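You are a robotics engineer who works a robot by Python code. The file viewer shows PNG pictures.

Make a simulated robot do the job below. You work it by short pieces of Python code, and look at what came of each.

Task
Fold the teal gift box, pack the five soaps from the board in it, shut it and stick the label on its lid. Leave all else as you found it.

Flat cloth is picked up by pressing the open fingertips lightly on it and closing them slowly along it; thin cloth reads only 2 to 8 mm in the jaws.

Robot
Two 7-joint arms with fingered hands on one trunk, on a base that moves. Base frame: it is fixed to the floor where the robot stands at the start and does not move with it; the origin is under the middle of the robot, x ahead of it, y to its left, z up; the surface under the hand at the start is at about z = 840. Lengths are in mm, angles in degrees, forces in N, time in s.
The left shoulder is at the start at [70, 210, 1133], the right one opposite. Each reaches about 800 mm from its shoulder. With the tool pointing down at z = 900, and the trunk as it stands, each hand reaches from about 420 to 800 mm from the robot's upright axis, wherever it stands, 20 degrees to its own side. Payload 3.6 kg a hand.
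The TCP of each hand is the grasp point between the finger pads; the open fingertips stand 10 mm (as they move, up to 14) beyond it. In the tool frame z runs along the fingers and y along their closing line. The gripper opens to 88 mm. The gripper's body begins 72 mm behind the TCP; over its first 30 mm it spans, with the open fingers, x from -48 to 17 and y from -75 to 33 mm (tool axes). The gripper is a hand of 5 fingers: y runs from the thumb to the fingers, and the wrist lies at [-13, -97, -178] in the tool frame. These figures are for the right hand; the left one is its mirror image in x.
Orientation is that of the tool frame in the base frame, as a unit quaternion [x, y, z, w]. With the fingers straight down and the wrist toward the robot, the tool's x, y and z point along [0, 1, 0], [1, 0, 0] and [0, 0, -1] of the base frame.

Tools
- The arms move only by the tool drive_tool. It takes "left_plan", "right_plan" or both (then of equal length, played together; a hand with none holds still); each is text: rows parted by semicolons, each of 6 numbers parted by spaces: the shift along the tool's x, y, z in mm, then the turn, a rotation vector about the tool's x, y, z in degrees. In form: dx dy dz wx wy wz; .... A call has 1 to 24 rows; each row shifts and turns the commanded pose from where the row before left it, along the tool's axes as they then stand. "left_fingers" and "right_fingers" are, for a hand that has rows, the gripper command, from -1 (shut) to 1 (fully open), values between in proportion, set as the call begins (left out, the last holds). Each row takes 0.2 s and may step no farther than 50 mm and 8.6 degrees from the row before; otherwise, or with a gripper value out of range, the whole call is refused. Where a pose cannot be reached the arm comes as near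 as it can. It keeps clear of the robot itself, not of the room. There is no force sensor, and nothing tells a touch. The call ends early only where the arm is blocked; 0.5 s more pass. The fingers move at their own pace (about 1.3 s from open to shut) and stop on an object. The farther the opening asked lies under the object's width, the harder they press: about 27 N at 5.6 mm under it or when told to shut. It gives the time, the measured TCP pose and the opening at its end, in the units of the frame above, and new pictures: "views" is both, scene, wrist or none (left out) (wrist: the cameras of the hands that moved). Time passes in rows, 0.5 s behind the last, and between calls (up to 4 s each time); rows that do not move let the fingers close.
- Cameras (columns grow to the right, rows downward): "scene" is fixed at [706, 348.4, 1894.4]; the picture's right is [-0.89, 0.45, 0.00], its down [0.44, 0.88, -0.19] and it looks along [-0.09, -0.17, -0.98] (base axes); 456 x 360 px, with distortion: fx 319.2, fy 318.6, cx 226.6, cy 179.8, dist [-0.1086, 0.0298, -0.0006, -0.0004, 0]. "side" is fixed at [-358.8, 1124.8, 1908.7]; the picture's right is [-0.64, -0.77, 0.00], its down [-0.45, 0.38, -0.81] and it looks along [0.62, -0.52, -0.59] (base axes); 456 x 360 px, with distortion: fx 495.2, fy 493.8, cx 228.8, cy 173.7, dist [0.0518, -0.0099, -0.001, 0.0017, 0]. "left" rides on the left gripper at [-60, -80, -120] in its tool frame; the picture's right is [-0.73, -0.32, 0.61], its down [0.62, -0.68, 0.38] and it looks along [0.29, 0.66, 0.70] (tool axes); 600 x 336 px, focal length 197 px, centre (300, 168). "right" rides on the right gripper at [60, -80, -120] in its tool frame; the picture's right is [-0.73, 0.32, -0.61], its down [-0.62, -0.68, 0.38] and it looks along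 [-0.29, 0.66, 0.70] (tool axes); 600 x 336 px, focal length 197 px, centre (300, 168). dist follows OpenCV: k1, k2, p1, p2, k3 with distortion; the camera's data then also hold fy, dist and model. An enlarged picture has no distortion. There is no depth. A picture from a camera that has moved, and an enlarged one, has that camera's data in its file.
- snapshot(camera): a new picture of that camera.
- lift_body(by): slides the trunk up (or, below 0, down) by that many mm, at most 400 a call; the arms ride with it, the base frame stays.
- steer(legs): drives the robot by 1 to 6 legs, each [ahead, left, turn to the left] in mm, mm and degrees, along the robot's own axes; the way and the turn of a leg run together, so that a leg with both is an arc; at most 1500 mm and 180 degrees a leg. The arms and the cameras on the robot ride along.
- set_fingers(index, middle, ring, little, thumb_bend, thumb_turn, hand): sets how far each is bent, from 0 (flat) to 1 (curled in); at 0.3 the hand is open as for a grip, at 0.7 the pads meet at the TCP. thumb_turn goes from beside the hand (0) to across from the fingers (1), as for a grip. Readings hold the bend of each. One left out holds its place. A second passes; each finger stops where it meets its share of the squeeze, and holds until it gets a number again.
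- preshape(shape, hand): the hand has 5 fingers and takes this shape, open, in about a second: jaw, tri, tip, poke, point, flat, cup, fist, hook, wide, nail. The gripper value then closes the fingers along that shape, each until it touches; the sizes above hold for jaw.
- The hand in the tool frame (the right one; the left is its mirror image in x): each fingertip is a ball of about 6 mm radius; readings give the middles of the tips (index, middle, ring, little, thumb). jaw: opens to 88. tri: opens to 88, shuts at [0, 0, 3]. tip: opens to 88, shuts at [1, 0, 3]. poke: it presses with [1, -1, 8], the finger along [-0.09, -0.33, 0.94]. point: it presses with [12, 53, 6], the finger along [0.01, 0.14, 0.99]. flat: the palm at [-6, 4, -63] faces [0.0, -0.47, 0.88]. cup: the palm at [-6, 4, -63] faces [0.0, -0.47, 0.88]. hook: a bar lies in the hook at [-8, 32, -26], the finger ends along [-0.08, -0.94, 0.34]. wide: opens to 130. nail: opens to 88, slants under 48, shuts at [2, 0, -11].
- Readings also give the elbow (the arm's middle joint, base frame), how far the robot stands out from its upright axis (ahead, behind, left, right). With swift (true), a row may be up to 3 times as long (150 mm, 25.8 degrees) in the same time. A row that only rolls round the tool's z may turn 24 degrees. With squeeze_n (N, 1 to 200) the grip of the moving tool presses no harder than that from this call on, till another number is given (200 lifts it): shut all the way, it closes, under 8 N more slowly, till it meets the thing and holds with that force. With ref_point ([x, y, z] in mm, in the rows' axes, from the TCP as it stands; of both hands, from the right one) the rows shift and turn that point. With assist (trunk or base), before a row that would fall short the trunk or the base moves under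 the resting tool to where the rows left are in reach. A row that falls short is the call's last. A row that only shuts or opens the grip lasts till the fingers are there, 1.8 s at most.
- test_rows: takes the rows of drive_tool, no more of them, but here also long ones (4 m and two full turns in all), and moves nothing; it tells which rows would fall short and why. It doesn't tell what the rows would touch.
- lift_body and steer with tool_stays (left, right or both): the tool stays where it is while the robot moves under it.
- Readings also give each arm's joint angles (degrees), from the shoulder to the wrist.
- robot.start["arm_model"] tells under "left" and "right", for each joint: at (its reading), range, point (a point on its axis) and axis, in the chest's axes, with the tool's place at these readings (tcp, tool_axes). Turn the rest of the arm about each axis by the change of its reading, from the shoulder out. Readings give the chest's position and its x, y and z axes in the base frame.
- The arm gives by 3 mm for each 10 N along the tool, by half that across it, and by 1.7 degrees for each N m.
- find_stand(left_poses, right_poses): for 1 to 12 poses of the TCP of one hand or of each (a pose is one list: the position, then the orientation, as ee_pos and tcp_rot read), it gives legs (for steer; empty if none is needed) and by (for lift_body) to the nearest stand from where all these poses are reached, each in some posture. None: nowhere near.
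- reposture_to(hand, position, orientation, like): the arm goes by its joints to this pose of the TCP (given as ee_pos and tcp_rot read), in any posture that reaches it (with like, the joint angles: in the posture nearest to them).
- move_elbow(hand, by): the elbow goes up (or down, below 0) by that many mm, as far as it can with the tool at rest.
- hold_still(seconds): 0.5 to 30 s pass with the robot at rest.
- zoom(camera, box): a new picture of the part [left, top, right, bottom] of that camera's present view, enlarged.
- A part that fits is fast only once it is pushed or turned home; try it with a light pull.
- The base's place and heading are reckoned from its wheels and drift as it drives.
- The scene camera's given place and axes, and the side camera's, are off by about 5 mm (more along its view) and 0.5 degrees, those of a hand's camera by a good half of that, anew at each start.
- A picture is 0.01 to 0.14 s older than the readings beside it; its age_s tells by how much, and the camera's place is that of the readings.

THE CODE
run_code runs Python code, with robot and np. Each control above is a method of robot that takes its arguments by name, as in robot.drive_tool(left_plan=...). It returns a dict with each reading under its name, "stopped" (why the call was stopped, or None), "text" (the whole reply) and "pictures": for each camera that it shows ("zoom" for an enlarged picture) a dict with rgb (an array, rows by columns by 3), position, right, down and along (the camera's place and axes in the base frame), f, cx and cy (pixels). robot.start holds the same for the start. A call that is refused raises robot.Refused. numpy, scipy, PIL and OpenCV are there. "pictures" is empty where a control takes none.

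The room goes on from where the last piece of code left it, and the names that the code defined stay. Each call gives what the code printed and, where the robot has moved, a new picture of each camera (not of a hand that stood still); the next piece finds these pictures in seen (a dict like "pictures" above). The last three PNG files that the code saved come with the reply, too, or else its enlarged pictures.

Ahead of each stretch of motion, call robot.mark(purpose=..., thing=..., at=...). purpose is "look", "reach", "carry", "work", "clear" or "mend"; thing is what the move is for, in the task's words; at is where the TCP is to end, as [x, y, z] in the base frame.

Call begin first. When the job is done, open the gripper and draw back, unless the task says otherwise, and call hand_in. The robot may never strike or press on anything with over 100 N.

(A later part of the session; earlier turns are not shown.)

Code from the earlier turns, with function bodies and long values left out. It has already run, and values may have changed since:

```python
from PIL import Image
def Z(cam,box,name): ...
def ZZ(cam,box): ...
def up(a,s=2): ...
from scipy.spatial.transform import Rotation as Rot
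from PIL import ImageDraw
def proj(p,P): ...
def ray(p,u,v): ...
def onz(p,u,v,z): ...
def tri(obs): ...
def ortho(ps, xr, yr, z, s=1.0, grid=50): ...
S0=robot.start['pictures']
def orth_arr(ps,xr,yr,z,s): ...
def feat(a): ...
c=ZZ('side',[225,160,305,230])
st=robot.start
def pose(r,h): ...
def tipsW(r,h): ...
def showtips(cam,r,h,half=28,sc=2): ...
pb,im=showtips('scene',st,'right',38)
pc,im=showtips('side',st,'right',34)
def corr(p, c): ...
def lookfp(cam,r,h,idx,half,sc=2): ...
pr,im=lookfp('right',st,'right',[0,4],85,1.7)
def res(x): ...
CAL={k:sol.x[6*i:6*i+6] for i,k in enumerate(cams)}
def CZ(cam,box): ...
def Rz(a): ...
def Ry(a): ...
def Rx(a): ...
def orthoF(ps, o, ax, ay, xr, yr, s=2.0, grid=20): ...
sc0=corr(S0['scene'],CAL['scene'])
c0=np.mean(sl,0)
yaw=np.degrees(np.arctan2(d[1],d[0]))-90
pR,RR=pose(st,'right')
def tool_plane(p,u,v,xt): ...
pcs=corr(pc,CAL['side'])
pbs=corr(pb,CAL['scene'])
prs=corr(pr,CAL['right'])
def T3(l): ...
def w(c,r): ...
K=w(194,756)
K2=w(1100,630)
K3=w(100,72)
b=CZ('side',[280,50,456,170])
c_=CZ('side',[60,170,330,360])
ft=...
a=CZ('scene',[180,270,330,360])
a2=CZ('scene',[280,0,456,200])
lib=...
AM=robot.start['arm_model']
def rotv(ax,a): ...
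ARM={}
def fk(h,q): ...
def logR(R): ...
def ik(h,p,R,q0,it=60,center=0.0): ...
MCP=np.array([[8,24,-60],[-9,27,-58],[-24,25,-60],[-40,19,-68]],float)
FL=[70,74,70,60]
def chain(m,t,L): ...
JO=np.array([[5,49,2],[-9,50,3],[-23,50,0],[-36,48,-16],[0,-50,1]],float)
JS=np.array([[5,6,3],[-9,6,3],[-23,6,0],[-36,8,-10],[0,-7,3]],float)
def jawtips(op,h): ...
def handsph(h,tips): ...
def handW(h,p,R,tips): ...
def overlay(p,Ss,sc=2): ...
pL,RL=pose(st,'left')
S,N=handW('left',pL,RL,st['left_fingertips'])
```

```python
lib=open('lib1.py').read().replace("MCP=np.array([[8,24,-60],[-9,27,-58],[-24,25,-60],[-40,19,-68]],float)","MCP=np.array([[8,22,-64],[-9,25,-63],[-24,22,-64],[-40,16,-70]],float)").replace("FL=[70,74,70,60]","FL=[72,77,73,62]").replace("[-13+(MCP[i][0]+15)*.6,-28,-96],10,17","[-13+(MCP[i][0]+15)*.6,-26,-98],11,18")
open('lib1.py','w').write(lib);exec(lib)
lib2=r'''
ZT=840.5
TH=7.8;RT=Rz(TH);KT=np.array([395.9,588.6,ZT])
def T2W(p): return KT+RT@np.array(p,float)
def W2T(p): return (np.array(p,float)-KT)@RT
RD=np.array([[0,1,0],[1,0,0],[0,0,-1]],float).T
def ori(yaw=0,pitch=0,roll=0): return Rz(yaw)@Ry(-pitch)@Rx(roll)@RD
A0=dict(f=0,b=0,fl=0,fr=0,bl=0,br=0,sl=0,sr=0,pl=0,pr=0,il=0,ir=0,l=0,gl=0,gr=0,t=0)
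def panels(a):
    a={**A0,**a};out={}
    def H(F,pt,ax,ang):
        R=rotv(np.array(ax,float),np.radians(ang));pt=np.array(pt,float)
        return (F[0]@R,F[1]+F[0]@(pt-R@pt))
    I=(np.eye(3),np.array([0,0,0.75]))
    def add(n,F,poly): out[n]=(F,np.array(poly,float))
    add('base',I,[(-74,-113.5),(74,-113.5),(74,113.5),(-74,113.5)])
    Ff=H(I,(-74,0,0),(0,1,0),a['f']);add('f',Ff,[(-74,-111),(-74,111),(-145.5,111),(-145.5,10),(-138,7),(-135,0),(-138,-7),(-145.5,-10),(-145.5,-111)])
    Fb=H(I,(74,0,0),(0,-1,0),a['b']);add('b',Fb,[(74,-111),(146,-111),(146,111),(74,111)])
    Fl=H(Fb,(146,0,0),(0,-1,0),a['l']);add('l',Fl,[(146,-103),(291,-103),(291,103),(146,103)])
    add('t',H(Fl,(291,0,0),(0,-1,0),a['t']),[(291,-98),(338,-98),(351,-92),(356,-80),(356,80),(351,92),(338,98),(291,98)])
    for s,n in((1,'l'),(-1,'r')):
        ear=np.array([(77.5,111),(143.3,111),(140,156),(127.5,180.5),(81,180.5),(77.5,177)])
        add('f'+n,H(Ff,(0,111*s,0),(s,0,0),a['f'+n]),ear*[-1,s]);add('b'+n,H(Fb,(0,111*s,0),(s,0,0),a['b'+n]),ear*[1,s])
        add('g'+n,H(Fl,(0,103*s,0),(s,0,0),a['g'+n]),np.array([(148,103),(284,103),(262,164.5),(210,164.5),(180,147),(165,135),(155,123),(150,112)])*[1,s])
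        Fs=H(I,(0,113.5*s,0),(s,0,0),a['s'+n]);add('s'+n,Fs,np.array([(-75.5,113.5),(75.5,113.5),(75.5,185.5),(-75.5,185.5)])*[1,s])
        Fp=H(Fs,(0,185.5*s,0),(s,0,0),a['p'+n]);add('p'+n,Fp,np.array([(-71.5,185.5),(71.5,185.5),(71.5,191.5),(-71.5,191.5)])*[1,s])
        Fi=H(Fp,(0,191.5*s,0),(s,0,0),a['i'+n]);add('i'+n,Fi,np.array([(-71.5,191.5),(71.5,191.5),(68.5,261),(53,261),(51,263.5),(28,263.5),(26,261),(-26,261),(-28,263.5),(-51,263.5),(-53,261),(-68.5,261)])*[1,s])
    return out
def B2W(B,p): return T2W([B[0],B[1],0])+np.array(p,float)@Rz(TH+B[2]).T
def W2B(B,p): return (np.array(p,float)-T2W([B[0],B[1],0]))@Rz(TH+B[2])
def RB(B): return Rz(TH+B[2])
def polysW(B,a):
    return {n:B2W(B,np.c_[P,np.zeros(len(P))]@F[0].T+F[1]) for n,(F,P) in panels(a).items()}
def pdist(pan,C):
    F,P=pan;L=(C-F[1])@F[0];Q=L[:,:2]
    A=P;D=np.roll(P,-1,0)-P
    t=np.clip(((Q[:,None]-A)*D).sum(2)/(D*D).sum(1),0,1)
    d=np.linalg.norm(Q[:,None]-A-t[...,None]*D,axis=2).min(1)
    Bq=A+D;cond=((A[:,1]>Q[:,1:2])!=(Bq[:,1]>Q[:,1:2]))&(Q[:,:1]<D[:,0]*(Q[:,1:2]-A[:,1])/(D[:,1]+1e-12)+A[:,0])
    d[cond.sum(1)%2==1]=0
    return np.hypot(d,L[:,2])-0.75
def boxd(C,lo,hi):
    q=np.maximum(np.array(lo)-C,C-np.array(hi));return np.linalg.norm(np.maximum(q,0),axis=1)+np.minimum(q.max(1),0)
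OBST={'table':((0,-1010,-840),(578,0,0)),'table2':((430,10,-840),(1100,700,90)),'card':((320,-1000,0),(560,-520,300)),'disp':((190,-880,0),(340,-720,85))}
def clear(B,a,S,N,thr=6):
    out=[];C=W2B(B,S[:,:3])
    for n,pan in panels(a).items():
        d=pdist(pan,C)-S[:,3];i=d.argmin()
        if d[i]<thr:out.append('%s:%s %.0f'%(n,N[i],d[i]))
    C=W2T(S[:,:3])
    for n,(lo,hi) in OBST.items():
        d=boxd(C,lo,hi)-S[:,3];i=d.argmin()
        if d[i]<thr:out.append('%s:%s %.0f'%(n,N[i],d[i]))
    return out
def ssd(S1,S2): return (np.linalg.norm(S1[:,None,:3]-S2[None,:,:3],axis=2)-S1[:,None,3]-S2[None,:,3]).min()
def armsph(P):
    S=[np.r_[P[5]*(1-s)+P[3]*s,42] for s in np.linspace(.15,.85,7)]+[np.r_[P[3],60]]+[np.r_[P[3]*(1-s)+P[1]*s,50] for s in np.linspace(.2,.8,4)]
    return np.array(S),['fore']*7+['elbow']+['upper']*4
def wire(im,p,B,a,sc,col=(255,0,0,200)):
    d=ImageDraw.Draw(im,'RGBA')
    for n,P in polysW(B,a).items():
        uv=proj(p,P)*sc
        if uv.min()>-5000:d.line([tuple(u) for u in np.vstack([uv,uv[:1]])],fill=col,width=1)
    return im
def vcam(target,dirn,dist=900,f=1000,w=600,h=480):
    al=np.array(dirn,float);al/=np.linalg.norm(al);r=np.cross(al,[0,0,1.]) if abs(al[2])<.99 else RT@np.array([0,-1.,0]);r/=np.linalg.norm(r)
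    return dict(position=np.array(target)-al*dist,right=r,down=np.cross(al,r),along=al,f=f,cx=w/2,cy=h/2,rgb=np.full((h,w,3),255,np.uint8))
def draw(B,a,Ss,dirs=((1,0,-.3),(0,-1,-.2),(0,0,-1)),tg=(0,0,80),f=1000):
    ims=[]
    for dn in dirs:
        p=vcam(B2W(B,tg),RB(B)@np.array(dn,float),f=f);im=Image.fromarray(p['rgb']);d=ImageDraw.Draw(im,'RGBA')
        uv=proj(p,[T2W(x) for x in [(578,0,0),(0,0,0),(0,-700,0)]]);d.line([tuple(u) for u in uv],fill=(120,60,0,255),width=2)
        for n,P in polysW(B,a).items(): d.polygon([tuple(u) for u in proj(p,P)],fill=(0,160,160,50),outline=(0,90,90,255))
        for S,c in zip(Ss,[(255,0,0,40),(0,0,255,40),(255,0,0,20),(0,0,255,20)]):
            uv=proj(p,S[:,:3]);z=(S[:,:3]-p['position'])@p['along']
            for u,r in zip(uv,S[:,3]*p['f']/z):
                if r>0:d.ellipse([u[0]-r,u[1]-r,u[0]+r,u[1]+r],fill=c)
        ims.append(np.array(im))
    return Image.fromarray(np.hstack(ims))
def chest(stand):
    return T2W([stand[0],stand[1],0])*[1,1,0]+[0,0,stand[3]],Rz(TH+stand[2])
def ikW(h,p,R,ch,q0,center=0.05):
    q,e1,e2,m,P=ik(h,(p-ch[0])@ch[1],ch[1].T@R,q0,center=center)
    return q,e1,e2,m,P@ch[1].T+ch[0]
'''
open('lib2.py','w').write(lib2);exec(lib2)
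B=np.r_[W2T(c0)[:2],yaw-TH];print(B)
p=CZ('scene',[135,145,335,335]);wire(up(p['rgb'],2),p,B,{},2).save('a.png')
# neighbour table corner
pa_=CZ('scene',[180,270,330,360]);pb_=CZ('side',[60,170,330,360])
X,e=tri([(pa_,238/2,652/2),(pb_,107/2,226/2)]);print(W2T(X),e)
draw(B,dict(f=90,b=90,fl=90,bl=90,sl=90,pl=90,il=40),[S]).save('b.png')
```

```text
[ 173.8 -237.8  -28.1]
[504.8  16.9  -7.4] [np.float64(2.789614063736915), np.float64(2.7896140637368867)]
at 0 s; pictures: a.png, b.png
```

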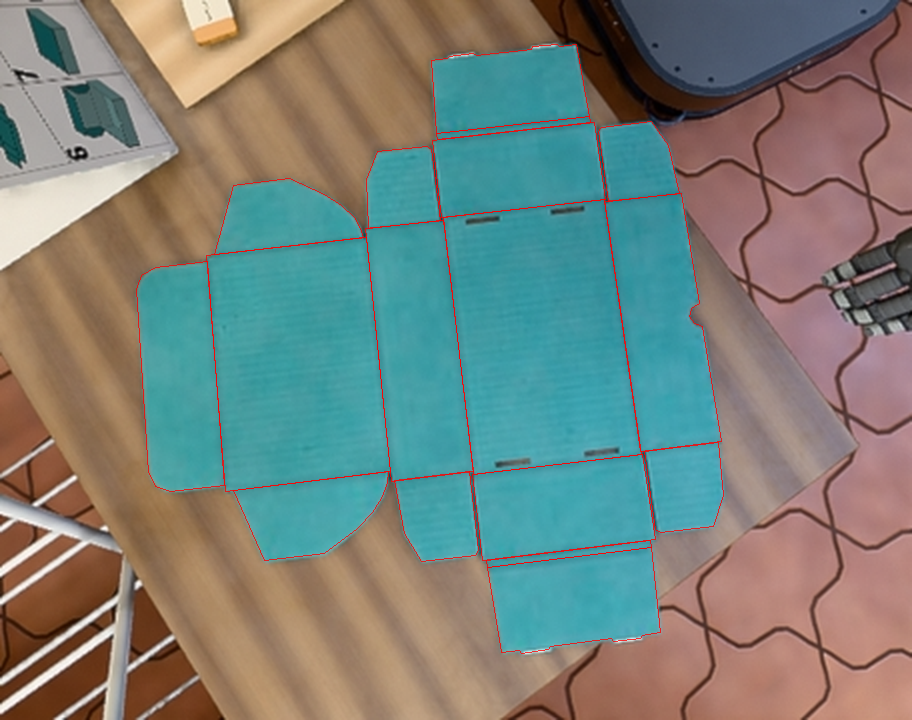

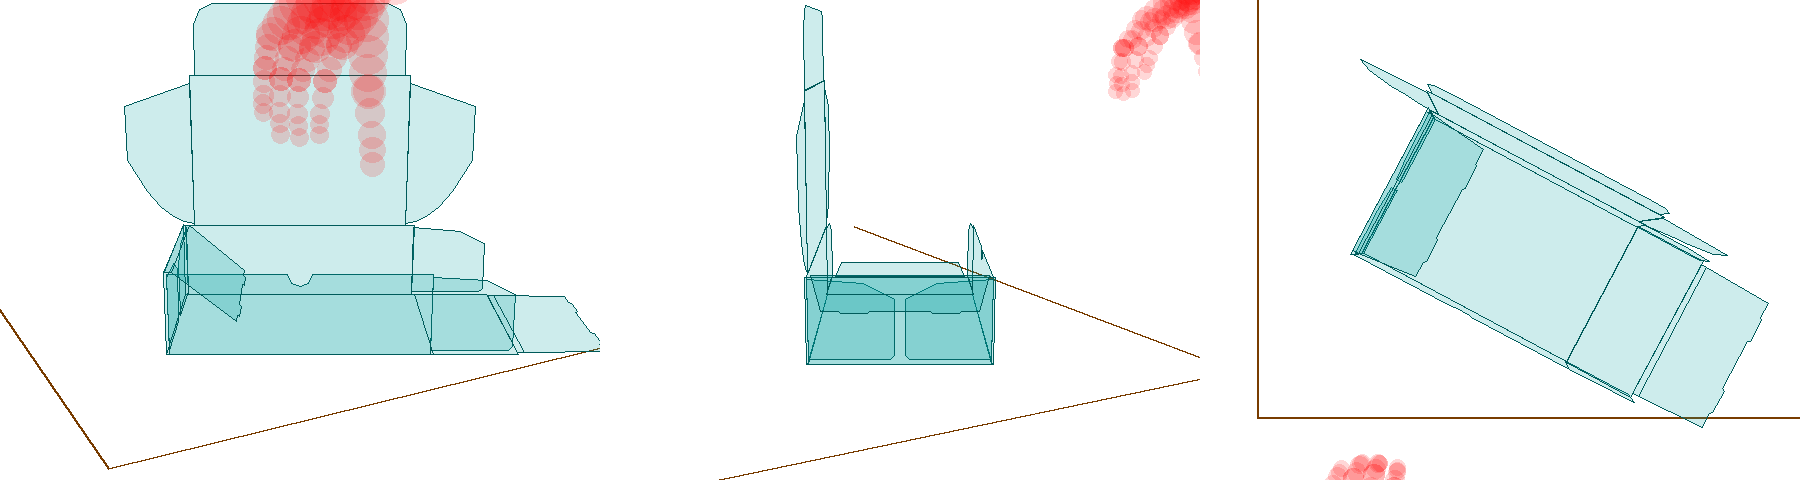

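```python
OBST['table2']=((495,12,-840),(1100,700,0))
def mir(T,h): return np.array(T,float)*([-1,1,1] if h=='left' else 1)
LP=np.array([[12,79,-21],[-9,-5,-40],[-22,-5,-42],[-34,-4,-48],[-5,-18,-18]],float)
def tp(B,tip,ypr,ref):
    R=RB(B)@ori(*ypr);return B2W(B,tip)-R@ref,R
B1=np.array([55,-100,0.])
iL=mir(LP,'left')[0];iR=LP[0]
mL=mir(JO,'left')[1];mR=JO[1]
keyL=[((190,125,-15),(-85,50,0),iL),((150,95,70),(-85,30,0),iL),((45,85,60),(-90,20,0),iL),
((-130,60,-15),(-35,40,0),iL),((-45,60,45),(-35,10,0),iL),((-85,160,45),(-45,5,0),iL),((-38,90,45),(-70,5,0),iL),((85,160,45),(-95,10,0),iL),((38,90,45),(-90,5,0),iL),
((0,245,-12),(-90,55,0),mL),((0,120,120),(-90,30,0),mL),((0,113,30),(-90,0,0),np.zeros(3)),((0,0,10),(-90,0,0),np.zeros(3))]
keyR=[((0,-10,10),(90,0,30),np.zeros(3)),((0,-30,10),(90,0,0),np.zeros(3)),((-85,-160,45),(45,5,0),iR),((85,-160,45),(95,10,0),iR),((-55,-175,-12),(10,45,0),iR),((0,-120,120),(90,30,0),mR),((0,-113,30),(90,0,0),np.zeros(3))]
print(ori(90,0,30)@np.array([-13,-97,-178]))
qL0=np.array([20,50,-40,80,0,0,0.]);
def evalstand(stand,verbose=False):
    ch=chest(stand);worst=99;out=[]
    for h,keys in (('left',keyL),('right',keyR)):
        q=ARM[h]['at'].copy()
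        for tip,ypr,ref in keys:
            p,R=tp(B1,tip,ypr,ref);q,e1,e2,m,P=ikW(h,p,R,ch,q,center=0.3)
            sc=m-e1-3*e2;worst=min(worst,sc);out.append(round(sc))
            if verbose:print(h,tip,q.round(),round(e1),round(e2),round(m),W2T(P[3]).round())
    return worst,out
import itertools,time
t=time.time()
for hd in (0,-15,-30):
  for d in (430,500):
    for lat in (0,80):
      for z in (1133,1280):
        c_=B1[:2]+Rz(hd)[:2,:2]@[-d,lat];print(hd,d,lat,z,evalstand([c_[0],c_[1],hd,z]))
print(time.time()-t)
```

```text
[100.3 -97.  147.7]
0 430 0 1133 (np.float64(-290.2261249379823), [-290, -137, -62, 14, -47, -21, 10, -56, -7, -170, -22, 0, -63, -209, -21, -23, -22, -40, -36, -75])
0 430 0 1280 (np.float64(-395.08187214113707), [-362, -206, -140, -395, -121, -72, -64, -142, -108, -357, -48, -91, -184, -32, -1, 2, -11, -42, 0, -23])
0 430 80 1133 (np.float64(-244.59506180140045), [-245, -103, -35, -199, -63, -47, 0, -61, -19, -183, -35, -23, -133, -170, -56, 5, -27, -4, 8, -6])
0 430 80 1280 (np.float64(-484.66213983266425), [-376, -225, -166, -329, -173, -90, -91, -158, -137, -485, -70, -145, -226, -51, -17, 2, -12, -13, -10, -49])
0 500 0 1133 (np.float64(-326.42236095466944), [-326, -182, -97, -137, -11, 7, 0, -102, -46, -209, -52, -7, -95, -278, -26, 6, -23, -32, 0, -64])
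0 500 0 1280 (np.float64(-503.79867850279703), [-399, -249, -177, -343, -113, -57, -79, -188, -146, -504, -79, -123, -190, -237, -10, 16, -38, -106, -137, -99])
0 500 80 1133 (np.float64(-289.53965049946373), [-290, -155, -81, -179, -57, 0, 0, -104, -64, -217, -60, -59, -160, -240, -78, 15, -80, 0, -25, -97])
0 500 80 1280 (np.float64(-488.087576476702), [-413, -267, -200, -315, -167, -80, -106, -201, -176, -488, -99, -159, -253, -40, -20, 11, -64, -7, 0, -43])
-15 430 0 1133 (np.float64(-256.1260700580601), [-250, -94, -30, -221, -90, -101, 0, -4, 0, 0, 16, 20, 27, -256, -39, -50, -44, 0, -18, -88])
-15 430 0 1280 (np.float64(-184.26486010778916), [-92, 15, 28, 40, 6, 7, 0, 22, 34, -19, 32, 32, 32, -144, -22, 0, -52, -98, -184, -129])
-15 430 80 1133 (np.float64(-266.1755083016068), [-188, -36, 0, -266, -129, -119, -20, -12, 0, 8, 12, 22, 27, -200, -93, 18, -91, 3, -47, -127])
-15 430 80 1280 (np.float64(-383.90908988838146), [-330, -176, -133, -376, -216, -143, -113, -106, -102, -384, -55, -119, -218, -154, -42, -25, -84, 0, -10, -71])
-15 500 0 1133 (np.float64(-330.46819176387123), [-216, -66, 0, -187, -52, -49, 0, -44, -4, 0, 26, 23, 26, -330, -41, -48, -95, 3, 0, -72])
-15 500 0 1280 (np.float64(-447.67530857987873), [-348, -195, -136, -320, -147, -83, -73, -129, -105, -448, -45, -97, -195, -78, -29, 0, -114, 0, -6, -44])
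-15 500 80 1133 (np.float64(-289.5142308620471), [-225, -82, -26, -236, -112, -63, -20, -46, -12, -176, -28, -33, -150, -290, -113, -97, -130, 4, -30, -97])
-15 500 80 1280 (np.float64(-360.06383443086577), [-360, -210, -162, -360, -208, -121, -112, -139, -133, -261, -70, -150, -246, -182, -41, -16, -128, -53, -31, -59])
-30 430 0 1133 (np.float64(-257.1595379527065), [14, 35, 17, 3, -36, -138, -56, 26, 14, 8, -7, 9, 25, -257, -59, -110, -84, 4, -27, -95])
-30 430 0 1280 (np.float64(-520.3580862408041), [-520, -256, -98, -385, -207, -169, -106, -155, -64, 12, 17, 25, 33, -173, -47, -23, -111, -56, -183, -122])
-30 430 80 1133 (np.float64(-331.71821256635366), [-146, 0, 3, -332, -196, -186, -70, 3, -3, 28, -24, 12, 24, -257, -129, -147, -102, 7, -73, -126])
-30 430 80 1280 (np.float64(-328.9106185750084), [-15, -125, -195, -103, -280, -329, -318, -184, -219, -168, -289, -231, -149, -183, -69, -39, -123, 10, -56, -90])
-30 500 0 1133 (np.float64(-341.4390452637266), [-341, -6, 2, -246, -114, -115, -14, 0, 2, 11, 11, 24, 27, -244, -59, -83, -136, 9, -59, -77])
-30 500 0 1280 (np.float64(-551.5141363176803), [-552, -151, -111, -365, -195, -133, -95, -86, -77, -83, 28, 27, 38, -118, -52, -14, -175, 9, -65, -73])
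-30 500 80 1133 (np.float64(-300.5535137188957), [-173, -21, 0, -301, -176, -134, -54, 0, -5, -202, 9, -58, -165, -272, -89, -92, -180, 17, -86, -96])
-30 500 80 1280 (np.float64(-503.38767125744346), [-503, -166, -138, -415, -259, -184, -150, -96, -102, -447, -70, -142, -246, -209, -64, -21, -191, -1, -92, -67])
27.166346073150635
at 0 s; pictures: none, as the robot has not moved
```

```python
np.set_printoptions(precision=3)
for h in ARM:
    p,R,P,X=fk(h,np.zeros(7));print(h,p,'\n',R,'\n',P,'\n',X)
np.set_printoptions(precision=1)
```

```text
left [  39.703  197.214 -797.792] 
 [[ 0.     0.8   -0.6  ]
 [ 1.     0.001  0.001]
 [ 0.001 -0.6   -0.8  ]] 
 [[  67.6    140.6      0.5  ]
 [  67.608  208.5      0.605]
 [  67.829  208.688  -91.435]
 [  97.328  209.034 -306.135]
 [  68.442  209.176 -399.438]
 [  68.831  209.511 -597.379]
 [  69.022  209.567 -652.4  ]] 
 [[ 0.    -1.    -0.002]
 [ 1.    -0.     0.002]
 [-0.002 -0.002  1.   ]
 [-0.    -1.    -0.001]
 [-0.002 -0.001  1.   ]
 [-0.    -1.    -0.001]
 [-0.002 -0.001  1.   ]]
right [  39.533 -197.965 -798.379] 
 [[ 0.     0.8   -0.6  ]
 [ 1.     0.001  0.001]
 [ 0.002 -0.6   -0.8  ]] 
 [[  67.6   -144.1      0.1  ]
 [  67.608 -212.1     -0.012]
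 [  67.757 -211.904  -92.052]
 [  97.357 -211.518 -306.742]
 [  68.499 -211.354 -399.962]
 [  68.828 -210.967 -597.945]
 [  68.953 -210.862 -653.046]] 
 [[ 0.    -1.    -0.002]
 [-1.     0.    -0.002]
 [ 0.002  0.002 -1.   ]
 [ 0.    -1.    -0.002]
 [ 0.002  0.002 -1.   ]
 [-0.    -1.    -0.002]
 [ 0.002  0.002 -1.   ]]
at 0 s; pictures: none, as the robot has not moved
```

```python
lib3=r'''
RT0=np.array([[0,.8,-.6],[1,0,0],[0,-.6,-.8]])
EU=np.array([29.3,0,-306.7]);EF=np.array([-28.9,0,-291.2])
PSI=np.arange(-180,180,4.)
_q4=np.arange(0,170,.25);_d=np.array([np.linalg.norm(EU+Ry(-a)@EF) for a in _q4])
def aik(h,p,R,ch):
    s=1 if h=='left' else -1;A=ARM[h]
    pc_=(p-ch[0])@ch[1];Rc=ch[1].T@R
    S=np.array([67.6,208.5 if s>0 else -212.1,0.3]);W=pc_+Rc@np.array([13*s,-97.3,-177.7]);d=W-S;l=np.linalg.norm(d)
    i0=_d.argmax()
    if l>_d[i0]:return None
    q4=np.interp(-l,-_d[i0:],_q4[i0:]);w0=EU+Ry(-q4)@EF;u0=w0/np.linalg.norm(w0);u=d/l
    e0=EU-u0*(EU@u0);e0/=np.linalg.norm(e0)+1e-9;F0=np.stack([u0,e0,np.cross(u0,e0)],1)
    a=np.array([0,0,-1.])-u*(-u[2]);a/=np.linalg.norm(a);b=np.cross(u,a)*s
    ps=np.radians(PSI)[:,None];e=np.cos(ps)*a+np.sin(ps)*b
    F=np.stack([np.tile(u,(len(PSI),1)),e,np.cross(u,e)],2);Rs=F@F0.T
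    E=Rot.from_matrix(Rs).as_euler('YXZ',degrees=True)
    Wr=Rot.from_matrix((Rs@Ry(-q4)).transpose(0,2,1)@Rc@RT0.T).as_euler('ZYZ',degrees=True)
    wrap=lambda x:(x+180)%360-180
    Q=np.zeros((4,len(PSI),7))
    for i in range(2):
        Ei=E if i==0 else np.c_[E[:,0]+180,180-E[:,1],E[:,2]+180]
        for j in range(2):
            Wj=Wr if j==0 else np.c_[Wr[:,0]+180,-Wr[:,1],Wr[:,2]+180]
            Q[2*i+j]=wrap(np.c_[-Ei[:,0],s*Ei[:,1],s*Ei[:,2],np.full(len(PSI),q4),s*Wj[:,0],-Wj[:,1],s*Wj[:,2]])
    M=np.minimum(Q-A['lo'],A['hi']-Q).min(2)
    El=(S+Rs@EU)@ch[1].T+ch[0]
    return Q,M,El,W@ch[1].T+ch[0],S@ch[1].T+ch[0]
def best(h,p,R,ch):
    r=aik(h,p,R,ch)
    if r is None:return -99,None,None,None
    Q,M,El,W,S=r;i,j=np.unravel_index(M.argmax(),M.shape);return M[i,j],Q[i,j],El[j],PSI[j]
'''
open('lib3.py','w').write(lib3);exec(lib3)
import warnings;warnings.filterwarnings('ignore')
def chnow(r): return np.array(r['chest position']),np.array(r['chest axes']).T
for h in ARM:
    Q,M,El,W,S=aik(h,*pose(st,h),chnow(st));D=np.abs(Q-ARM[h]['at']).max(2);i,j=np.unravel_index(D.argmin(),D.shape);print(Q[i,j],PSI[j],El[j],i)
def evalstand(stand,verbose=False):
    ch=chest(stand);out=[]
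    for h,keys in (('left',keyL),('right',keyR)):
        for tip,ypr,ref in keys:
            m,q,el,ps=best(h,*tp(B1,tip,ypr,ref),ch);out.append(round(m))
            if verbose and q is not None:print(h,tip,q.round(),round(m),ps,W2T(el).round())
    return min(out),out
res_=[]
for hd in (0,-10,-20,-30):
  for d in (400,450,500,550):
    for lat in (-50,0,50,100):
      for z in (1050,1133,1200,1280,1360):
        c_=B1[:2]+Rz(hd)[:2,:2]@[-d,lat];res_.append((evalstand([c_[0],c_[1],hd,z]),hd,d,lat,z,c_.round()))
res_.sort(key=lambda r:-r[0][0])
for r in res_[:12]:print(r)
```

```text
[-57.5  73.   85.3 125.3  85.9 -82.   18.5] 68.0 [  18.6  512.6 1097.1] 0
[ 110.7   16.4  -95.4   94.1 -106.3   81.2 -100.4] 104.0 [ 353.7 -268.4 1237. ] 1
((-20, [0, 32, 39, -4, -17, -20, 3, 23, 34, 8, 23, 24, 32, 24, 24, -8, 12, 3, 25, 24]), 0, 400, 50, 1050, array([-345.,  -50.]))
((-21, [10, 46, 32, 17, -10, -21, -2, 36, 27, 15, 13, 18, 31, 21, 32, 9, 5, 25, 16, 30]), -10, 400, 50, 1133, array([-330.,   19.]))
((-21, [18, 51, 31, 21, -4, -21, -1, 40, 27, 24, 11, 21, 37, 17, 32, 16, -4, 30, 8, 26]), -10, 400, 100, 1133, array([-322.,   68.]))
((-22, [9, 38, 38, 0, -12, -22, 3, 27, 36, 17, 21, 26, 38, 19, 23, 0, 7, 7, 15, 25]), 0, 400, 100, 1050, array([-345.,    0.]))
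((-22, [11, 39, 38, 1, -10, -22, 4, 28, 36, 19, 21, 27, 39, 9, 31, 13, -15, 14, 8, 23]), -10, 450, 50, 1050, array([-379.,   27.]))
((-22, [10, 44, 27, 15, -17, -22, -7, 33, 22, 8, 10, 10, 20, 16, 37, 10, -3, 26, 18, 33]), -20, 400, -50, 1133, array([-338.,  -10.]))
((-25, [5, 31, 33, -5, -25, -20, -2, 22, 28, 1, 19, 16, 21, 21, 35, -7, 13, 3, 27, 33]), -10, 400, -50, 1050, array([-348.,  -80.]))
((-25, [20, 45, 23, 18, -13, -25, -9, 34, 18, 17, 5, 10, 23, 15, 36, 15, -8, 29, 11, 29]), -20, 400, 0, 1133, array([-321.,   37.]))
((-26, [15, 38, 29, -3, -23, -26, -6, 25, 25, 11, 14, 15, 23, 20, 31, -2, 7, 5, 20, 29]), -10, 400, 0, 1050, array([-339.,  -31.]))
((-26, [23, 44, 26, 0, -18, -26, -7, 29, 24, 20, 10, 16, 28, 17, 29, 4, 1, 9, 13, 24]), -10, 400, 50, 1050, array([-330.,   19.]))
((-26, [30, 47, 25, 5, -11, -26, -6, 35, 24, 30, 8, 18, 34, 14, 28, 12, -6, 15, 4, 19]), -10, 400, 100, 1050, array([-322.,   68.]))
((-26, [21, 42, 21, -2, -26, -26, -12, 35, 18, 11, 7, 8, 17, 13, 34, 6, -4, 10, 15, 28]), -20, 400, -50, 1050, array([-338.,  -10.]))
at 0 s; pictures: none, as the robot has not moved
```

```python
def omap(h,tip,ref,stand,yaws,pitches,roll=0,Bx=None):
    ch=chest(stand);print(h,tip,'yaws',list(yaws))
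    for pt in pitches: print('  p%3d'%pt,[round(best(h,*tp(B1 if Bx is None else Bx,tip,(y,pt,roll),ref),ch)[0]) for y in yaws])
for stand in ([-390,30,-12,1130],):
    print(evalstand(stand,True))
    omap('left',(190,125,-15),iL,stand,range(-100,-39,15),(40,50,60))
    omap('left',(-130,60,-15),iL,stand,range(-90,1,15),(20,30,40,50))
    omap('left',(-45,60,45),iL,stand,range(-90,1,15),(-20,-10,0,10,20,30))
    omap('left',(-85,160,45),iL,stand,range(-90,1,15),(-20,-10,0,10,20,30))
    omap('right',(-85,-160,45),iR,stand,range(90,-1,-15),(-20,-10,0,10,20,30))
    omap('right',(0,-30,10),np.zeros(3),stand,range(105,-1,-15),(-10,0,10,20,30))
```

```text
left (150, 95, 70) [  78.   46. -104.   71.  -10.   43.   80.] 38 104.0 [-17. 370. 235.]
left (45, 85, 60) [ 74.  57. -95. 100. -47.  35. 110.] 44 96.0 [-52. 420. 235.]
left (-130, 60, -15) [-49.   3. -22. 128.  27.  -4. -43.] 16 -48.0 [-489.  271.   69.]
left (-45, 60, 45) [-25. -25. -18. 148. -10. -83. -30.] -4 -36.0 [-397.  105.   29.]
left (-85, 160, 45) [ 117.  -35.  160.  158.  -31.  -91. -164.] -14 -136.0 [-78.   8. 384.]
left (-38, 90, 45) [ 16.  49. -29. 136.  58. -70.  -3.] 8 56.0 [-155.  422.   94.]
left (85, 160, 45) [  91.   56. -114.   85.  -35.   49.   97.] 32 108.0 [-40. 412. 281.]
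left (38, 90, 45) [  87.   56. -105.  104.  114.  -39.  -46.] 40 100.0 [-39. 411. 272.]
left (0, 245, -12) [ 25.  65. -64.  81.  -1.  68.  48.] 13 104.0 [-150.  465.  156.]
left (0, 120, 120) [ 21.  54. -22. 120. 107. -56. -46.] 24 60.0 [-139.  439.  125.]
left (0, 113, 30) [ 76.  50. -89. 114.  89. -50. -18.] 30 88.0 [-26. 386. 238.]
left (0, 0, 10) [  88.   27. -106.  101.   88.  -37.   -6.] 41 100.0 [ 22. 274. 272.]
right (0, -10, 10) [  97.   12. -135.   63.  -11.   72.  104.] 9 132.0 [ -79. -298.  307.]
right (0, -30, 10) [  91.   37. -110.   94.  123.  -48.  -62.] 33 104.0 [-145. -404.  283.]
right (-85, -160, 45) [-16.  65.  10. 125.  88. -61. -34.] 19 72.0 [-433. -463.  160.]
right (-55, -175, -12) [-28.   9.  16. 114.  92. -34. -80.] 30 28.0 [-492. -220.    9.]
right (0, -120, 120) [ 105.   50. -132.   78.   -0.   72.   68.] 9 120.0 [-206. -451.  326.]
right (0, -113, 30) [ 100.   44. -120.   91.  137.  -53.  -78.] 27 112.0 [-175. -430.  318.]
(-99, [-99, 38, 44, 16, -4, -14, 8, 32, 40, 13, 24, 30, 41, 9, 33, 19, -99, 30, 9, 27])
left (190, 125, -15) yaws [-100, -85, -70, -55, -40]
  p 40 [-99, -99, 40, 64, 55]
  p 50 [-99, -99, 27, 52, 62]
  p 60 [-99, -99, -99, 37, 52]
left (-130, 60, -15) yaws [-90, -75, -60, -45, -30, -15, 0]
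  p 20 [17, 9, 3, 1, 3, 9, 17]
  p 30 [23, 15, 9, 7, 10, 15, 21]
  p 40 [31, 23, 17, 16, 18, 23, 23]
  p 50 [39, 31, 26, 25, 27, 32, 22]
left (-45, 60, 45) yaws [-90, -75, -60, -45, -30, -15, 0]
  p-20 [24, 18, 13, 9, 8, 9, 12]
  p-10 [22, 14, 7, 3, 2, 4, 9]
  p  0 [21, 12, 4, -1, -2, 1, 7]
  p 10 [22, 12, 3, -2, -3, 1, 3]
  p 20 [25, 14, 5, -1, -2, 3, 9]
  p 30 [30, 18, 9, 3, 3, 7, 15]
left (-85, 160, 45) yaws [-90, -75, -60, -45, -30, -15, 0]
  p-20 [9, 3, -3, -8, -11, -11, -9]
  p-10 [9, 1, -7, -12, -16, -16, -12]
  p  0 [10, 1, -8, -15, -18, -18, -13]
  p 10 [14, 3, -6, -13, -17, -16, -11]
  p 20 [18, 7, -2, -9, -13, -12, -6]
  p 30 [23, 13, 4, -3, -7, -5, 0]
right (-85, -160, 45) yaws [90, 75, 60, 45, 30, 15, 0]
  p-20 [16, 20, 25, 18, 12, 6, 1]
  p-10 [18, 23, 26, 17, 9, 2, -4]
  p  0 [18, 26, 29, 18, 8, 0, -7]
  p 10 [17, 26, 32, 21, 10, 0, -7]
  p 20 [13, 26, 37, 24, 13, 3, -5]
  p 30 [7, 22, 38, 29, 18, 8, 1]
right (0, -30, 10) yaws [105, 90, 75, 60, 45, 30, 15, 0]
  p-10 [26, 31, 34, 36, 35, 31, 28, 23]
  p  0 [26, 33, 39, 36, 31, 26, 24, 21]
  p 10 [25, 35, 43, 35, 28, 22, 19, 17]
  p 20 [20, 33, 45, 35, 27, 20, 16, 10]
  p 30 [12, 30, 46, 36, 27, 20, 15, 15]
at 0 s; pictures: none, as the robot has not moved
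```

```python
lib4=r'''
def ori2(yaw,el,roll): return Rz(yaw)@Ry(-el)@Rx(roll)@ori(0,36.9,0)
def mind(B,a,S,N,touch=(),tipn=('Itip',),obst=True):
    C=W2B(B,S[:,:3]);m=99;w=''
    tm=np.array([n in tipn for n in N])
    for n,pan in panels(a).items():
        d=pdist(pan,C)-S[:,3]
        if n in touch:d[tm]=99
        i=d.argmin()
        if d[i]<m:m=d[i];w=n+':'+N[i]
    if obst:
        C=W2T(S[:,:3])
        for n,(lo,hi) in OBST.items():
            d=boxd(C,lo,hi)-S[:,3];i=d.argmin()
            if d[i]<m:m=d[i];w=n+':'+N[i]
    return m,w
def onpanel(a,n,xy,off):
    F,P=panels(a)[n];return F[0]@np.array([xy[0],xy[1],off])+F[1]
'''
open('lib4.py','w').write(lib4);exec(lib4)
def cgrid(h,B,a,tip,tips,ref,G,touch):
    S0_,N=handsph(h,tips);pans=panels(a);tm=np.array([n in('Itip','Imid') for n in N]);tt=np.array([n=='Itip' for n in N]);n_=len(N)
    Rs=np.array([ori2(*g) for g in G]);C=(np.einsum('gij,nj->gni',Rs,S0_[:,:3]-ref)+tip).reshape(-1,3);r=np.tile(S0_[:,3],len(G))
    m=np.full(len(G),99.)
    for n,pan in pans.items():
        d=(pdist(pan,C)-r).reshape(len(G),n_)
        if n in touch:d[:,tt]=99;d[:,tm]+=7
        m=np.minimum(m,d.min(1))
    CT=W2T(B2W(B,C))
    for n,(lo,hi) in OBST.items():
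        d=(boxd(CT,lo,hi)-r).reshape(len(G),n_);d[:,tm]+=5;m=np.minimum(m,d.min(1))
    return m,Rs
G=list(itertools.product(range(-105,1,15),range(-60,21,10),range(-90,31,30)))
LPl=mir(LP,'left')
ops={
'b0':(dict(),(195,125,-14),('gl','l','b','bl')),
'b20':(dict(b=20),onpanel(dict(b=20),'l',(185,105),-7),('gl','l','b','bl')),
'b45':(dict(b=45),onpanel(dict(b=45),'l',(160,92),-7),('gl','l','b','bl')),
'b90':(dict(b=90),onpanel(dict(b=90),'b',(138,92),-7),('gl','l','b','bl')),
'b125':(dict(b=125),onpanel(dict(b=125),'b',(138,92),-7),('gl','l','b','bl')),
'f0':(dict(b=90),(-132,70,-14),('f',)),
'f125':(dict(b=90,f=125),onpanel(dict(f=125),'f',(-130,70),-7),('f',)),
'fl0':(dict(b=90,f=90),onpanel(dict(f=90),'fl',(-118,160),-7),('fl',)),
'fl125':(dict(b=90,f=90,fl=125),onpanel(dict(f=90,fl=125),'fl',(-118,160),-7),('fl',)),
'bl0':(dict(b=90,f=90,fl=90),onpanel(dict(b=90),'bl',(118,163),-7),('bl',)),
'bl125':(dict(b=90,f=90,fl=90,bl=125),onpanel(dict(b=90,bl=125),'bl',(118,160),-7),('bl',)),
}
t=time.time()
CG={k:cgrid('left',B1,a,np.array(tip,float),LPl,iL,G,to) for k,(a,tip,to) in ops.items()}
print(time.time()-t,{k:(int((v[0]>7).sum()),round(v[0].max())) for k,v in CG.items()})
def opbest(k,stand):
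    ch=chest(stand);m,Rs=CG[k];out=[]
    for i in np.where(m>7)[0]:
        R=RB(B1)@Rs[i];mm=best('left',B2W(B1,ops[k][1])-R@iL,R,ch)[0];out.append((round(mm),G[i],round(m[i])))
    return sorted(out,reverse=True)
for stand in ([-420,20,-12,1130],[-450,-20,-10,1130],[-420,80,-20,1130],[-420,20,-12,1200]):
    print(stand)
    for k in ops:print('  ',k,opbest(k,stand)[:3])
print(time.time()-t)
```

```text
6.451616287231445 {'b0': (61, 20), 'b20': (22, 14), 'b45': (21, 14), 'b90': (16, 11), 'b125': (39, 17), 'f0': (124, 20), 'f125': (189, 21), 'fl0': (247, 21), 'fl125': (97, 19), 'bl0': (60, 12), 'bl125': (81, 17)}
[-420, 20, -12, 1130]
   b0 [(63, (-60, 0, 30), 8), (54, (-45, 20, 30), 17), (54, (-45, 10, -30), 13)]
   b20 [(26, (0, -60, -30), 7), (22, (-15, -60, 0), 7), (22, (-30, -60, 30), 7)]
   b45 [(26, (0, -50, -90), 7), (23, (0, -40, -60), 7), (22, (0, -40, -30), 7)]
   b90 [(31, (-105, -30, 30), 7), (30, (-105, -20, 30), 8), (25, (-105, -10, 30), 10)]
   b125 [(47, (-90, -20, 30), 10), (44, (-90, -30, 30), 12), (38, (-90, -40, 30), 13)]
   f0 [(43, (-60, 20, -60), 19), (43, (-90, 20, 30), 8), (42, (-75, 20, -30), 18)]
   f125 [(35, (-105, -30, 30), 8), (34, (-105, -40, 0), 10), (33, (0, 10, -90), 9)]
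   fl0 [(35, (-60, 20, -60), 12), (31, (0, 20, -90), 20), (31, (-45, 20, -90), 15)]
   fl125 [(43, (-105, -20, 30), 19), (39, (-105, -30, 30), 17), (37, (-105, -40, 30), 16)]
   bl0 [(33, (-90, -20, 0), 8), (33, (-90, -30, 0), 8), (30, (-90, -10, 0), 8)]
   bl125 [(41, (-90, -30, 0), 12), (38, (-75, -20, -60), 9), (37, (-75, -20, -90), 9)]
[-450, -20, -10, 1130]
   b0 [(53, (-30, 20, 0), 17), (52, (-30, 20, 30), 10), (49, (-60, 0, 30), 8)]
   b20 [(26, (0, -60, -30), 7), (23, (-30, -60, 30), 7), (22, (-15, -60, 0), 7)]
   b45 [(30, (0, -50, -90), 7), (25, (0, -40, -30), 7), (25, (0, -40, -60), 7)]
   b90 [(23, (-105, -30, 30), 7), (19, (-105, -20, 30), 8), (16, (-105, -40, 0), 8)]
   b125 [(44, (-90, -20, 30), 10), (41, (-90, -30, 30), 12), (40, (-75, -40, 30), 9)]
   f0 [(44, (-75, 20, 0), 17), (42, (-60, 20, -30), 18), (42, (-75, 20, 30), 8)]
   f125 [(39, (-105, -30, 30), 8), (35, (-105, -40, 30), 11), (34, (-90, -20, 30), 8)]
   fl0 [(36, (-45, 20, -90), 15), (34, (-45, 20, -60), 15), (34, (-60, 10, -60), 12)]
   fl125 [(40, (-90, -30, 0), 16), (39, (-90, -20, 30), 17), (38, (-105, -20, 30), 19)]
   bl0 [(25, (-90, -30, 0), 8), (24, (-90, -40, 0), 8), (23, (-90, -20, 0), 8)]
   bl125 [(42, (-75, -30, 0), 17), (40, (-75, -20, 30), 15), (40, (-75, -30, -30), 17)]
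[-420, 80, -20, 1130]
   b0 [(69, (-60, 0, 30), 8), (62, (-60, 0, 0), 9), (61, (-45, 10, -30), 13)]
   b20 [(26, (0, -60, -30), 7), (21, (-15, -60, 0), 7), (21, (-30, -60, 30), 7)]
   b45 [(24, (0, -50, -90), 7), (20, (0, -40, -30), 7), (20, (0, -40, -60), 7)]
   b90 [(36, (-105, -20, 30), 8), (36, (-105, -30, 30), 7), (34, (-105, -10, 30), 10)]
   b125 [(42, (-105, -20, 30), 13), (41, (-90, -20, 30), 10), (41, (-105, -10, 30), 12)]
   f0 [(45, (-90, 20, 0), 17), (43, (-75, 20, -30), 18), (42, (-30, 20, -60), 19)]
   f125 [(34, (-105, -40, 0), 10), (31, (-105, -30, 30), 8), (30, (-15, 10, -90), 13)]
   fl0 [(33, (-60, 20, -90), 11), (32, (0, 20, -90), 20), (32, (-75, 10, -90), 8)]
   fl125 [(39, (-105, -30, 0), 18), (38, (-105, -20, 30), 19), (35, (-105, -30, 30), 17)]
   bl0 [(40, (-90, -20, 0), 8), (39, (-90, -10, 0), 8), (38, (-90, -30, 0), 8)]
   bl125 [(43, (-105, -10, 30), 7), (41, (-90, -30, 0), 12), (39, (-90, -30, -30), 15)]
[-420, 20, -12, 1200]
   b0 [(46, (-60, 0, 30), 8), (43, (-30, 20, 30), 10), (41, (-30, 20, 0), 17)]
   b20 [(29, (0, -60, -30), 7), (26, (-15, -60, 0), 7), (26, (-30, -60, 30), 7)]
   b45 [(22, (0, -40, -30), 7), (20, (0, -50, -90), 7), (20, (-15, -40, 30), 7)]
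   b90 [(33, (-105, -30, 30), 7), (30, (-105, -20, 30), 8), (26, (-105, -40, 0), 8)]
   b125 [(53, (-90, -20, 30), 10), (49, (-90, -30, 30), 12), (43, (-90, -40, 30), 13)]
   f0 [(48, (-75, 10, 0), 10), (47, (-45, 10, -60), 16), (47, (-60, 20, 30), 8)]
   f125 [(42, (-15, 10, -90), 13), (41, (-45, 10, -90), 9), (41, (-105, -30, 30), 8)]
   fl0 [(42, (-30, 20, -60), 17), (42, (-45, 20, -30), 10), (41, (-60, 10, -60), 12)]
   fl125 [(47, (-105, -20, 30), 19), (44, (-105, -30, 30), 17), (41, (-105, -40, 30), 16)]
   bl0 [(35, (-90, -30, 0), 8), (34, (-90, -20, 0), 8), (34, (-90, -40, 0), 8)]
   bl125 [(44, (-90, -30, 0), 12), (43, (-75, -30, -60), 17), (42, (-75, -30, -30), 17)]
15.896510124206543
at 0 s; pictures: none, as the robot has not moved
```

```python
lib5=r'''
def scoop(h,b,phi,r,y,off=-7.,tilt=0,rl=0):
    # open jaw behind the back wall plane at angle b; middle fingertip at radius r, lateral y
    s=1 if h=='left' else -1
    br=np.radians(b);er=np.array([np.cos(br),0,np.sin(br)]);n=np.array([-np.sin(br),0,np.cos(br)])
    d=np.array([0,-s,0])*np.cos(np.radians(phi))+er*np.sin(np.radians(phi))
    R=np.stack([np.cross(d,n),d,n],1)@Rx(tilt)@Ry(rl)@np.array([[1,0,0],[0,.582,.813],[0,-.813,.582]])
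    return np.array([74,y,.75])+er*r+n*off,R
def chk(h,B,a,tip,R,ref,op,ch,thr=7,other=None,pr=True,lab=''):
    Rw=RB(B)@R;p=B2W(B,tip)-Rw@np.array(ref,float)
    S,N=handW(h,p,Rw,jawtips(op,h));m,q,el,ps=best(h,p,Rw,ch)
    if pr:print(lab,np.array(tip).round(),'m',round(m),None if q is None else q.round(),ps,clear(B,a,S,N,thr),'' if other is None else round(ssd(S,other)))
    return m,S,p,Rw
'''
open('lib5.py','w').write(lib5);exec(lib5)
def leftops():
    L=[]
    for b,phi,r,y in ((-10,25,80,118),(0,25,80,116),(20,15,75,110),(45,0,68,100),(70,-12,62,100),(90,-20,60,100),(125,-25,60,100)):
        tip,R=scoop('left',b,phi,r,y);L.append(('b%d'%b,dict(b=max(b,0)),tip,R,mL,88))
    for f,pt in ((-6,55),(30,50),(90,35),(125,25)):
        a=dict(b=90,f=f);L.append(('f%d'%f,dict(b=90,f=max(f,0)),onpanel(a,'f',(-133,65),-7),ori(0,pt),mL,88))
    for e,yw in ((0,-10),(45,-45),(90,-75),(125,-90)):
        a=dict(b=90,f=90,fl=e);L.append(('fl%d'%e,a,onpanel(a,'fl',(-122,158),-7),ori(yw,15),mL,88))
    for e,yw in ((0,-90),(45,-90),(90,-90),(125,-90)):
        a=dict(b=90,f=90,fl=90,bl=e);L.append(('bl%d'%e,a,onpanel(a,'bl',(122,165),-7),ori(yw,15),iJL,88))
    A=dict(b=90,f=90,fl=90,bl=90)
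    for s,y,pt in((-4,248,55),(30,230,50),(60,215,40),(90,230,30)):
        a=dict(A,sl=s);L.append(('s%d'%s,dict(A,sl=max(s,0)),onpanel(a,'il',(0,y),-7),ori(-90,pt),mL,88))
    a=dict(A,sl=90,pl=45,il=45);L.append(('i90',a,onpanel(a,'il',(0,240),-7),ori(-90,0),mL,88))
    a=dict(A,sl=90,pl=90,il=90);L.append(('i180',a,(-5,110,25),ori(-90,0),np.zeros(3),8))
    return L
iJL=mir(JO,'left')[0];iJR=JO[0]
stand=[-470,0,-10,1150];ch=chest(stand)
_,SH,_,_=chk('right',B1,dict(b=125),(-5,-25,10),ori(80,0,30),np.zeros(3),88,ch)
_,SH2,_,_=chk('right',B1,dict(b=90,f=125),(-5,-25,11),ori(80,0,0),np.zeros(3),88,ch)
for lab,a,tip,R,ref,op in leftops():chk('left',B1,a,tip,R,ref,op,ch,lab=lab,other=SH if lab[:2] in('b-','b0','b2','b4','b7','b9','b1') else SH2)
res_=[]
for hd in (0,-10,-20,-30):
  for d in (450,500,550):
    for lat in (-50,0,50,100):
      for z in (1060,1133,1200,1280):
        c_=B1[:2]+Rz(hd)[:2,:2]@[-d,lat];ch=chest([c_[0],c_[1],hd,z])
        ms=[round(best('left',B2W(B1,tip)-RB(B1)@R@ref,RB(B1)@R,ch)[0]) for lab,a,tip,R,ref,op in leftops()]
        ms+=[round(best('right',*tp(B1,(-5,-25,10),(80,0,r),np.zeros(3)),ch)[0]) for r in(0,30)]
        res_.append((min(ms),ms,hd,d,lat,z,c_.round()))
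res_.sort(key=lambda r:-r[0])
for r in res_[:10]:print(r)
```

```text
[ -5 -25  10] m 0 [  87.    1. -141.   30.    1.   81.  105.] 140.0 ['base:Mtip -5', 'b:Mprox -7', 'l:palm -11', 'gr:cam -2', 'table:Rtip -8'] 
 [ -5 -25  11] m 36 [  87.   27. -108.   78.  124.  -45.  -57.] 104.0 ['base:Mtip 0', 'table:Mtip 2'] 
b-10 [152. 118. -20.] m 38 [  50.   37.  -73.   52.    0.   43. -113.] 84.0 ['bl:palm 7', 'pl:palm 7', 'il:flange -18'] 122
b0 [154. 116.  -6.] m 36 [  48.   36.  -69.   52.    1.   45. -124.] 80.0 ['b:Rtip 2', 'bl:Rtip 2', 'gl:Itip 0', 'sl:palm 6', 'pl:palm 6', 'il:flange -20', 'table:Rtip 6'] 121
b20 [147. 110.  20.] m 16 [  53.   29.  -70.   36.   -2.   65. -140.] 80.0 ['b:Mtip 1', 'l:Mtip 3', 'bl:Rtip 2', 'gl:Itip 0', 'il:flange -0'] 119
b45 [127. 100.  44.] m 1 [  63.   25.  -85.   25.   -0.   80. -161.] 92.0 ['b:Mtip 0', 'l:Itip 0', 'bl:palm 4', 'gl:Itip 0'] 107
b70 [102. 100.  57.] m 12 [ 58.  36. -67.  50. 151. -69.  10.] 76.0 ['b:Mtip 0', 'l:Itip 0', 'bl:Rtip 4', 'gl:Itip 1'] 97
b90 [ 81. 100.  61.] m 26 [ 55.  45. -64.  72. 138. -55.   4.] 76.0 ['b:Itip 0', 'l:Itip 0', 'bl:Rtip 3', 'gl:Itip 3'] 86
b125 [ 45. 100.  54.] m 45 [ 36.  52. -51.  96. 119. -34. -13.] 72.0 ['b:Itip 0', 'l:Itip 0', 'bl:Rtip 2', 'gl:Itip 3'] 69
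f-6 [-132.   65.  -12.] m 25 [ -25.    2.  -44.  105. -111.  -53.   97.] -28.0 ['f:Mmid -5'] 124
f30 [-129.   65.   24.] m 26 [-24.   4. -48. 116. -96. -55.  79.] -24.0 ['f:Mmid -4'] 118
f90 [-81.  65.  60.] m 16 [-18.  -6. -43. 128. -65. -61.  43.] -20.0 ['f:Mtip 0'] 74
f125 [-46.  65.  53.] m 10 [ -9. -11. -37. 127. -50. -71.  30.] -16.0 ['f:Mtip 0'] 43
fl0 [-81. 158.  49.] m -4 [-22. -23. -12. 148. -19. -74. -14.] -32.0 ['fl:Rtip -1'] 138
fl45 [-46. 149.  49.] m 7 [ -3.  29.  -5. 137.  40. -73.  -5.] 32.0 ['fl:Mtip 0'] 121
fl90 [-27. 118.  49.] m 29 [ 30.  56. -39. 115.  85. -50. -30.] 68.0 ['fl:Itip -2'] 91
fl125 [-31.  90.  49.] m 40 [ 72.  58. -89. 104. 119. -39. -57.] 92.0 ['fl:Itip -7'] 62
bl0 [ 81. 165.  49.] m 26 [  92.   44. -120.   63.  -15.   55.   84.] 116.0 ['bl:Imid -0'] 144
bl45 [ 41. 154.  49.] m 33 [  89.   52. -112.   79.  -28.   48.   93.] 108.0 ['bl:Itip 0'] 122
bl90 [ 20. 118.  49.] m 38 [  86.   52. -107.   86.  -35.   43.  101.] 104.0 ['bl:Mtip -1'] 83
bl125 [26. 86. 49.] m 39 [  86.   47. -108.   84.  -36.   40.  104.] 104.0 ['b:Lmid -1', 'l:Lmid -1', 'bl:Mmid -7', 'gl:palm -9'] 52
s-4 [  0. 247. -16.] m -7 [ 45.  47. -80.  43.   1.  88.  51.] 104.0 ['il:Mmid -2'] 212
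s30 [  0. 218.  53.] m 12 [ 55.  61. -87.  71.   1.  69.  58.] 104.0 ['il:Mmid -6'] 183
s60 [  0. 170.  85.] m 28 [  78.   63. -108.   87.    1.   53.   64.] 108.0 ['il:Mtip 0'] 141
s90 [  0. 121. 117.] m 39 [  84.   62. -102.   96.  -21.   42.   90.] 100.0 ['il:Mtip 0'] 108
i90 [ 0. 61. 84.] m 37 [  99.   44. -110.   98.  118.  -44.  -41.] 104.0 ['il:Mtip 0'] 41
i180 [ -5 110  25] m 38 [  86.   43. -104.   94.  111.  -43.  -42.] 100.0 ['fl:Ttip 2', 'bl:Rtip 4', 'sl:Ttip -0', 'pl:Tbase 3', 'il:Itip 1'] 42
(7, [48, 45, 27, 16, 24, 37, 44, 14, 16, 13, 9, 7, 8, 25, 36, 41, 45, 48, 47, 8, 27, 45, 39, 41, 44, 38, 8], -10, 500, 100, 1200, array([-420.,   85.]))
(1, [54, 50, 34, 23, 31, 42, 33, 12, 15, 15, 11, 3, 1, 16, 25, 46, 42, 38, 41, 14, 31, 37, 28, 31, 37, 40, 18], -10, 450, 100, 1200, array([-371.,   77.]))
(0, [46, 40, 25, 21, 31, 45, 38, 0, 7, 13, 12, 15, 10, 20, 28, 50, 41, 38, 41, 7, 28, 40, 28, 28, 37, 40, 10], -20, 450, 50, 1280, array([-351.,  101.]))
(-1, [42, 40, 21, 11, 19, 33, 45, 19, 21, 19, 13, 2, 7, 25, 36, 37, 41, 45, 47, -1, 18, 37, 41, 40, 43, 39, 10], -10, 500, 50, 1200, array([-429.,   36.]))
(-1, [58, 55, 38, 25, 27, 39, 35, 16, 15, 9, 3, -1, 0, 19, 30, 39, 43, 44, 46, 17, 32, 39, 34, 39, 42, 34, 8], -10, 500, 100, 1133, array([-420.,   85.]))
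(-1, [56, 51, 42, 33, 42, 37, 24, 0, 4, 6, 3, 10, -1, 8, 17, 36, 28, 26, 30, 27, 36, 23, 16, 23, 29, 36, 11], -20, 450, 100, 1200, array([-334.,  148.]))
(-2, [39, 35, 18, 13, 25, 39, 47, 6, 13, 17, 15, 16, 14, 27, 36, 47, 52, 49, 52, -2, 23, 45, 38, 38, 46, 44, 17], -10, 450, 100, 1280, array([-371.,   77.]))
(-3, [40, 38, 18, 1, 12, 26, 47, 26, 27, 16, 8, -3, 8, 30, 42, 25, 32, 38, 39, -3, 14, 29, 39, 36, 38, 38, 17], 0, 500, 100, 1133, array([-445.,    0.]))
(-3, [49, 45, 29, 18, 25, 37, 34, 18, 21, 20, 15, -3, -1, 16, 25, 42, 44, 39, 41, 5, 22, 40, 29, 28, 34, 41, 21], -10, 450, 50, 1200, array([-379.,   27.]))
(-3, [41, 36, 21, 16, 27, 40, 40, 6, 12, 18, 17, 10, 9, 21, 28, 49, 45, 40, 42, -3, 20, 42, 31, 27, 36, 41, 10], -20, 450, 0, 1280, array([-368.,   54.]))
at 0 s; pictures: none, as the robot has not moved
```

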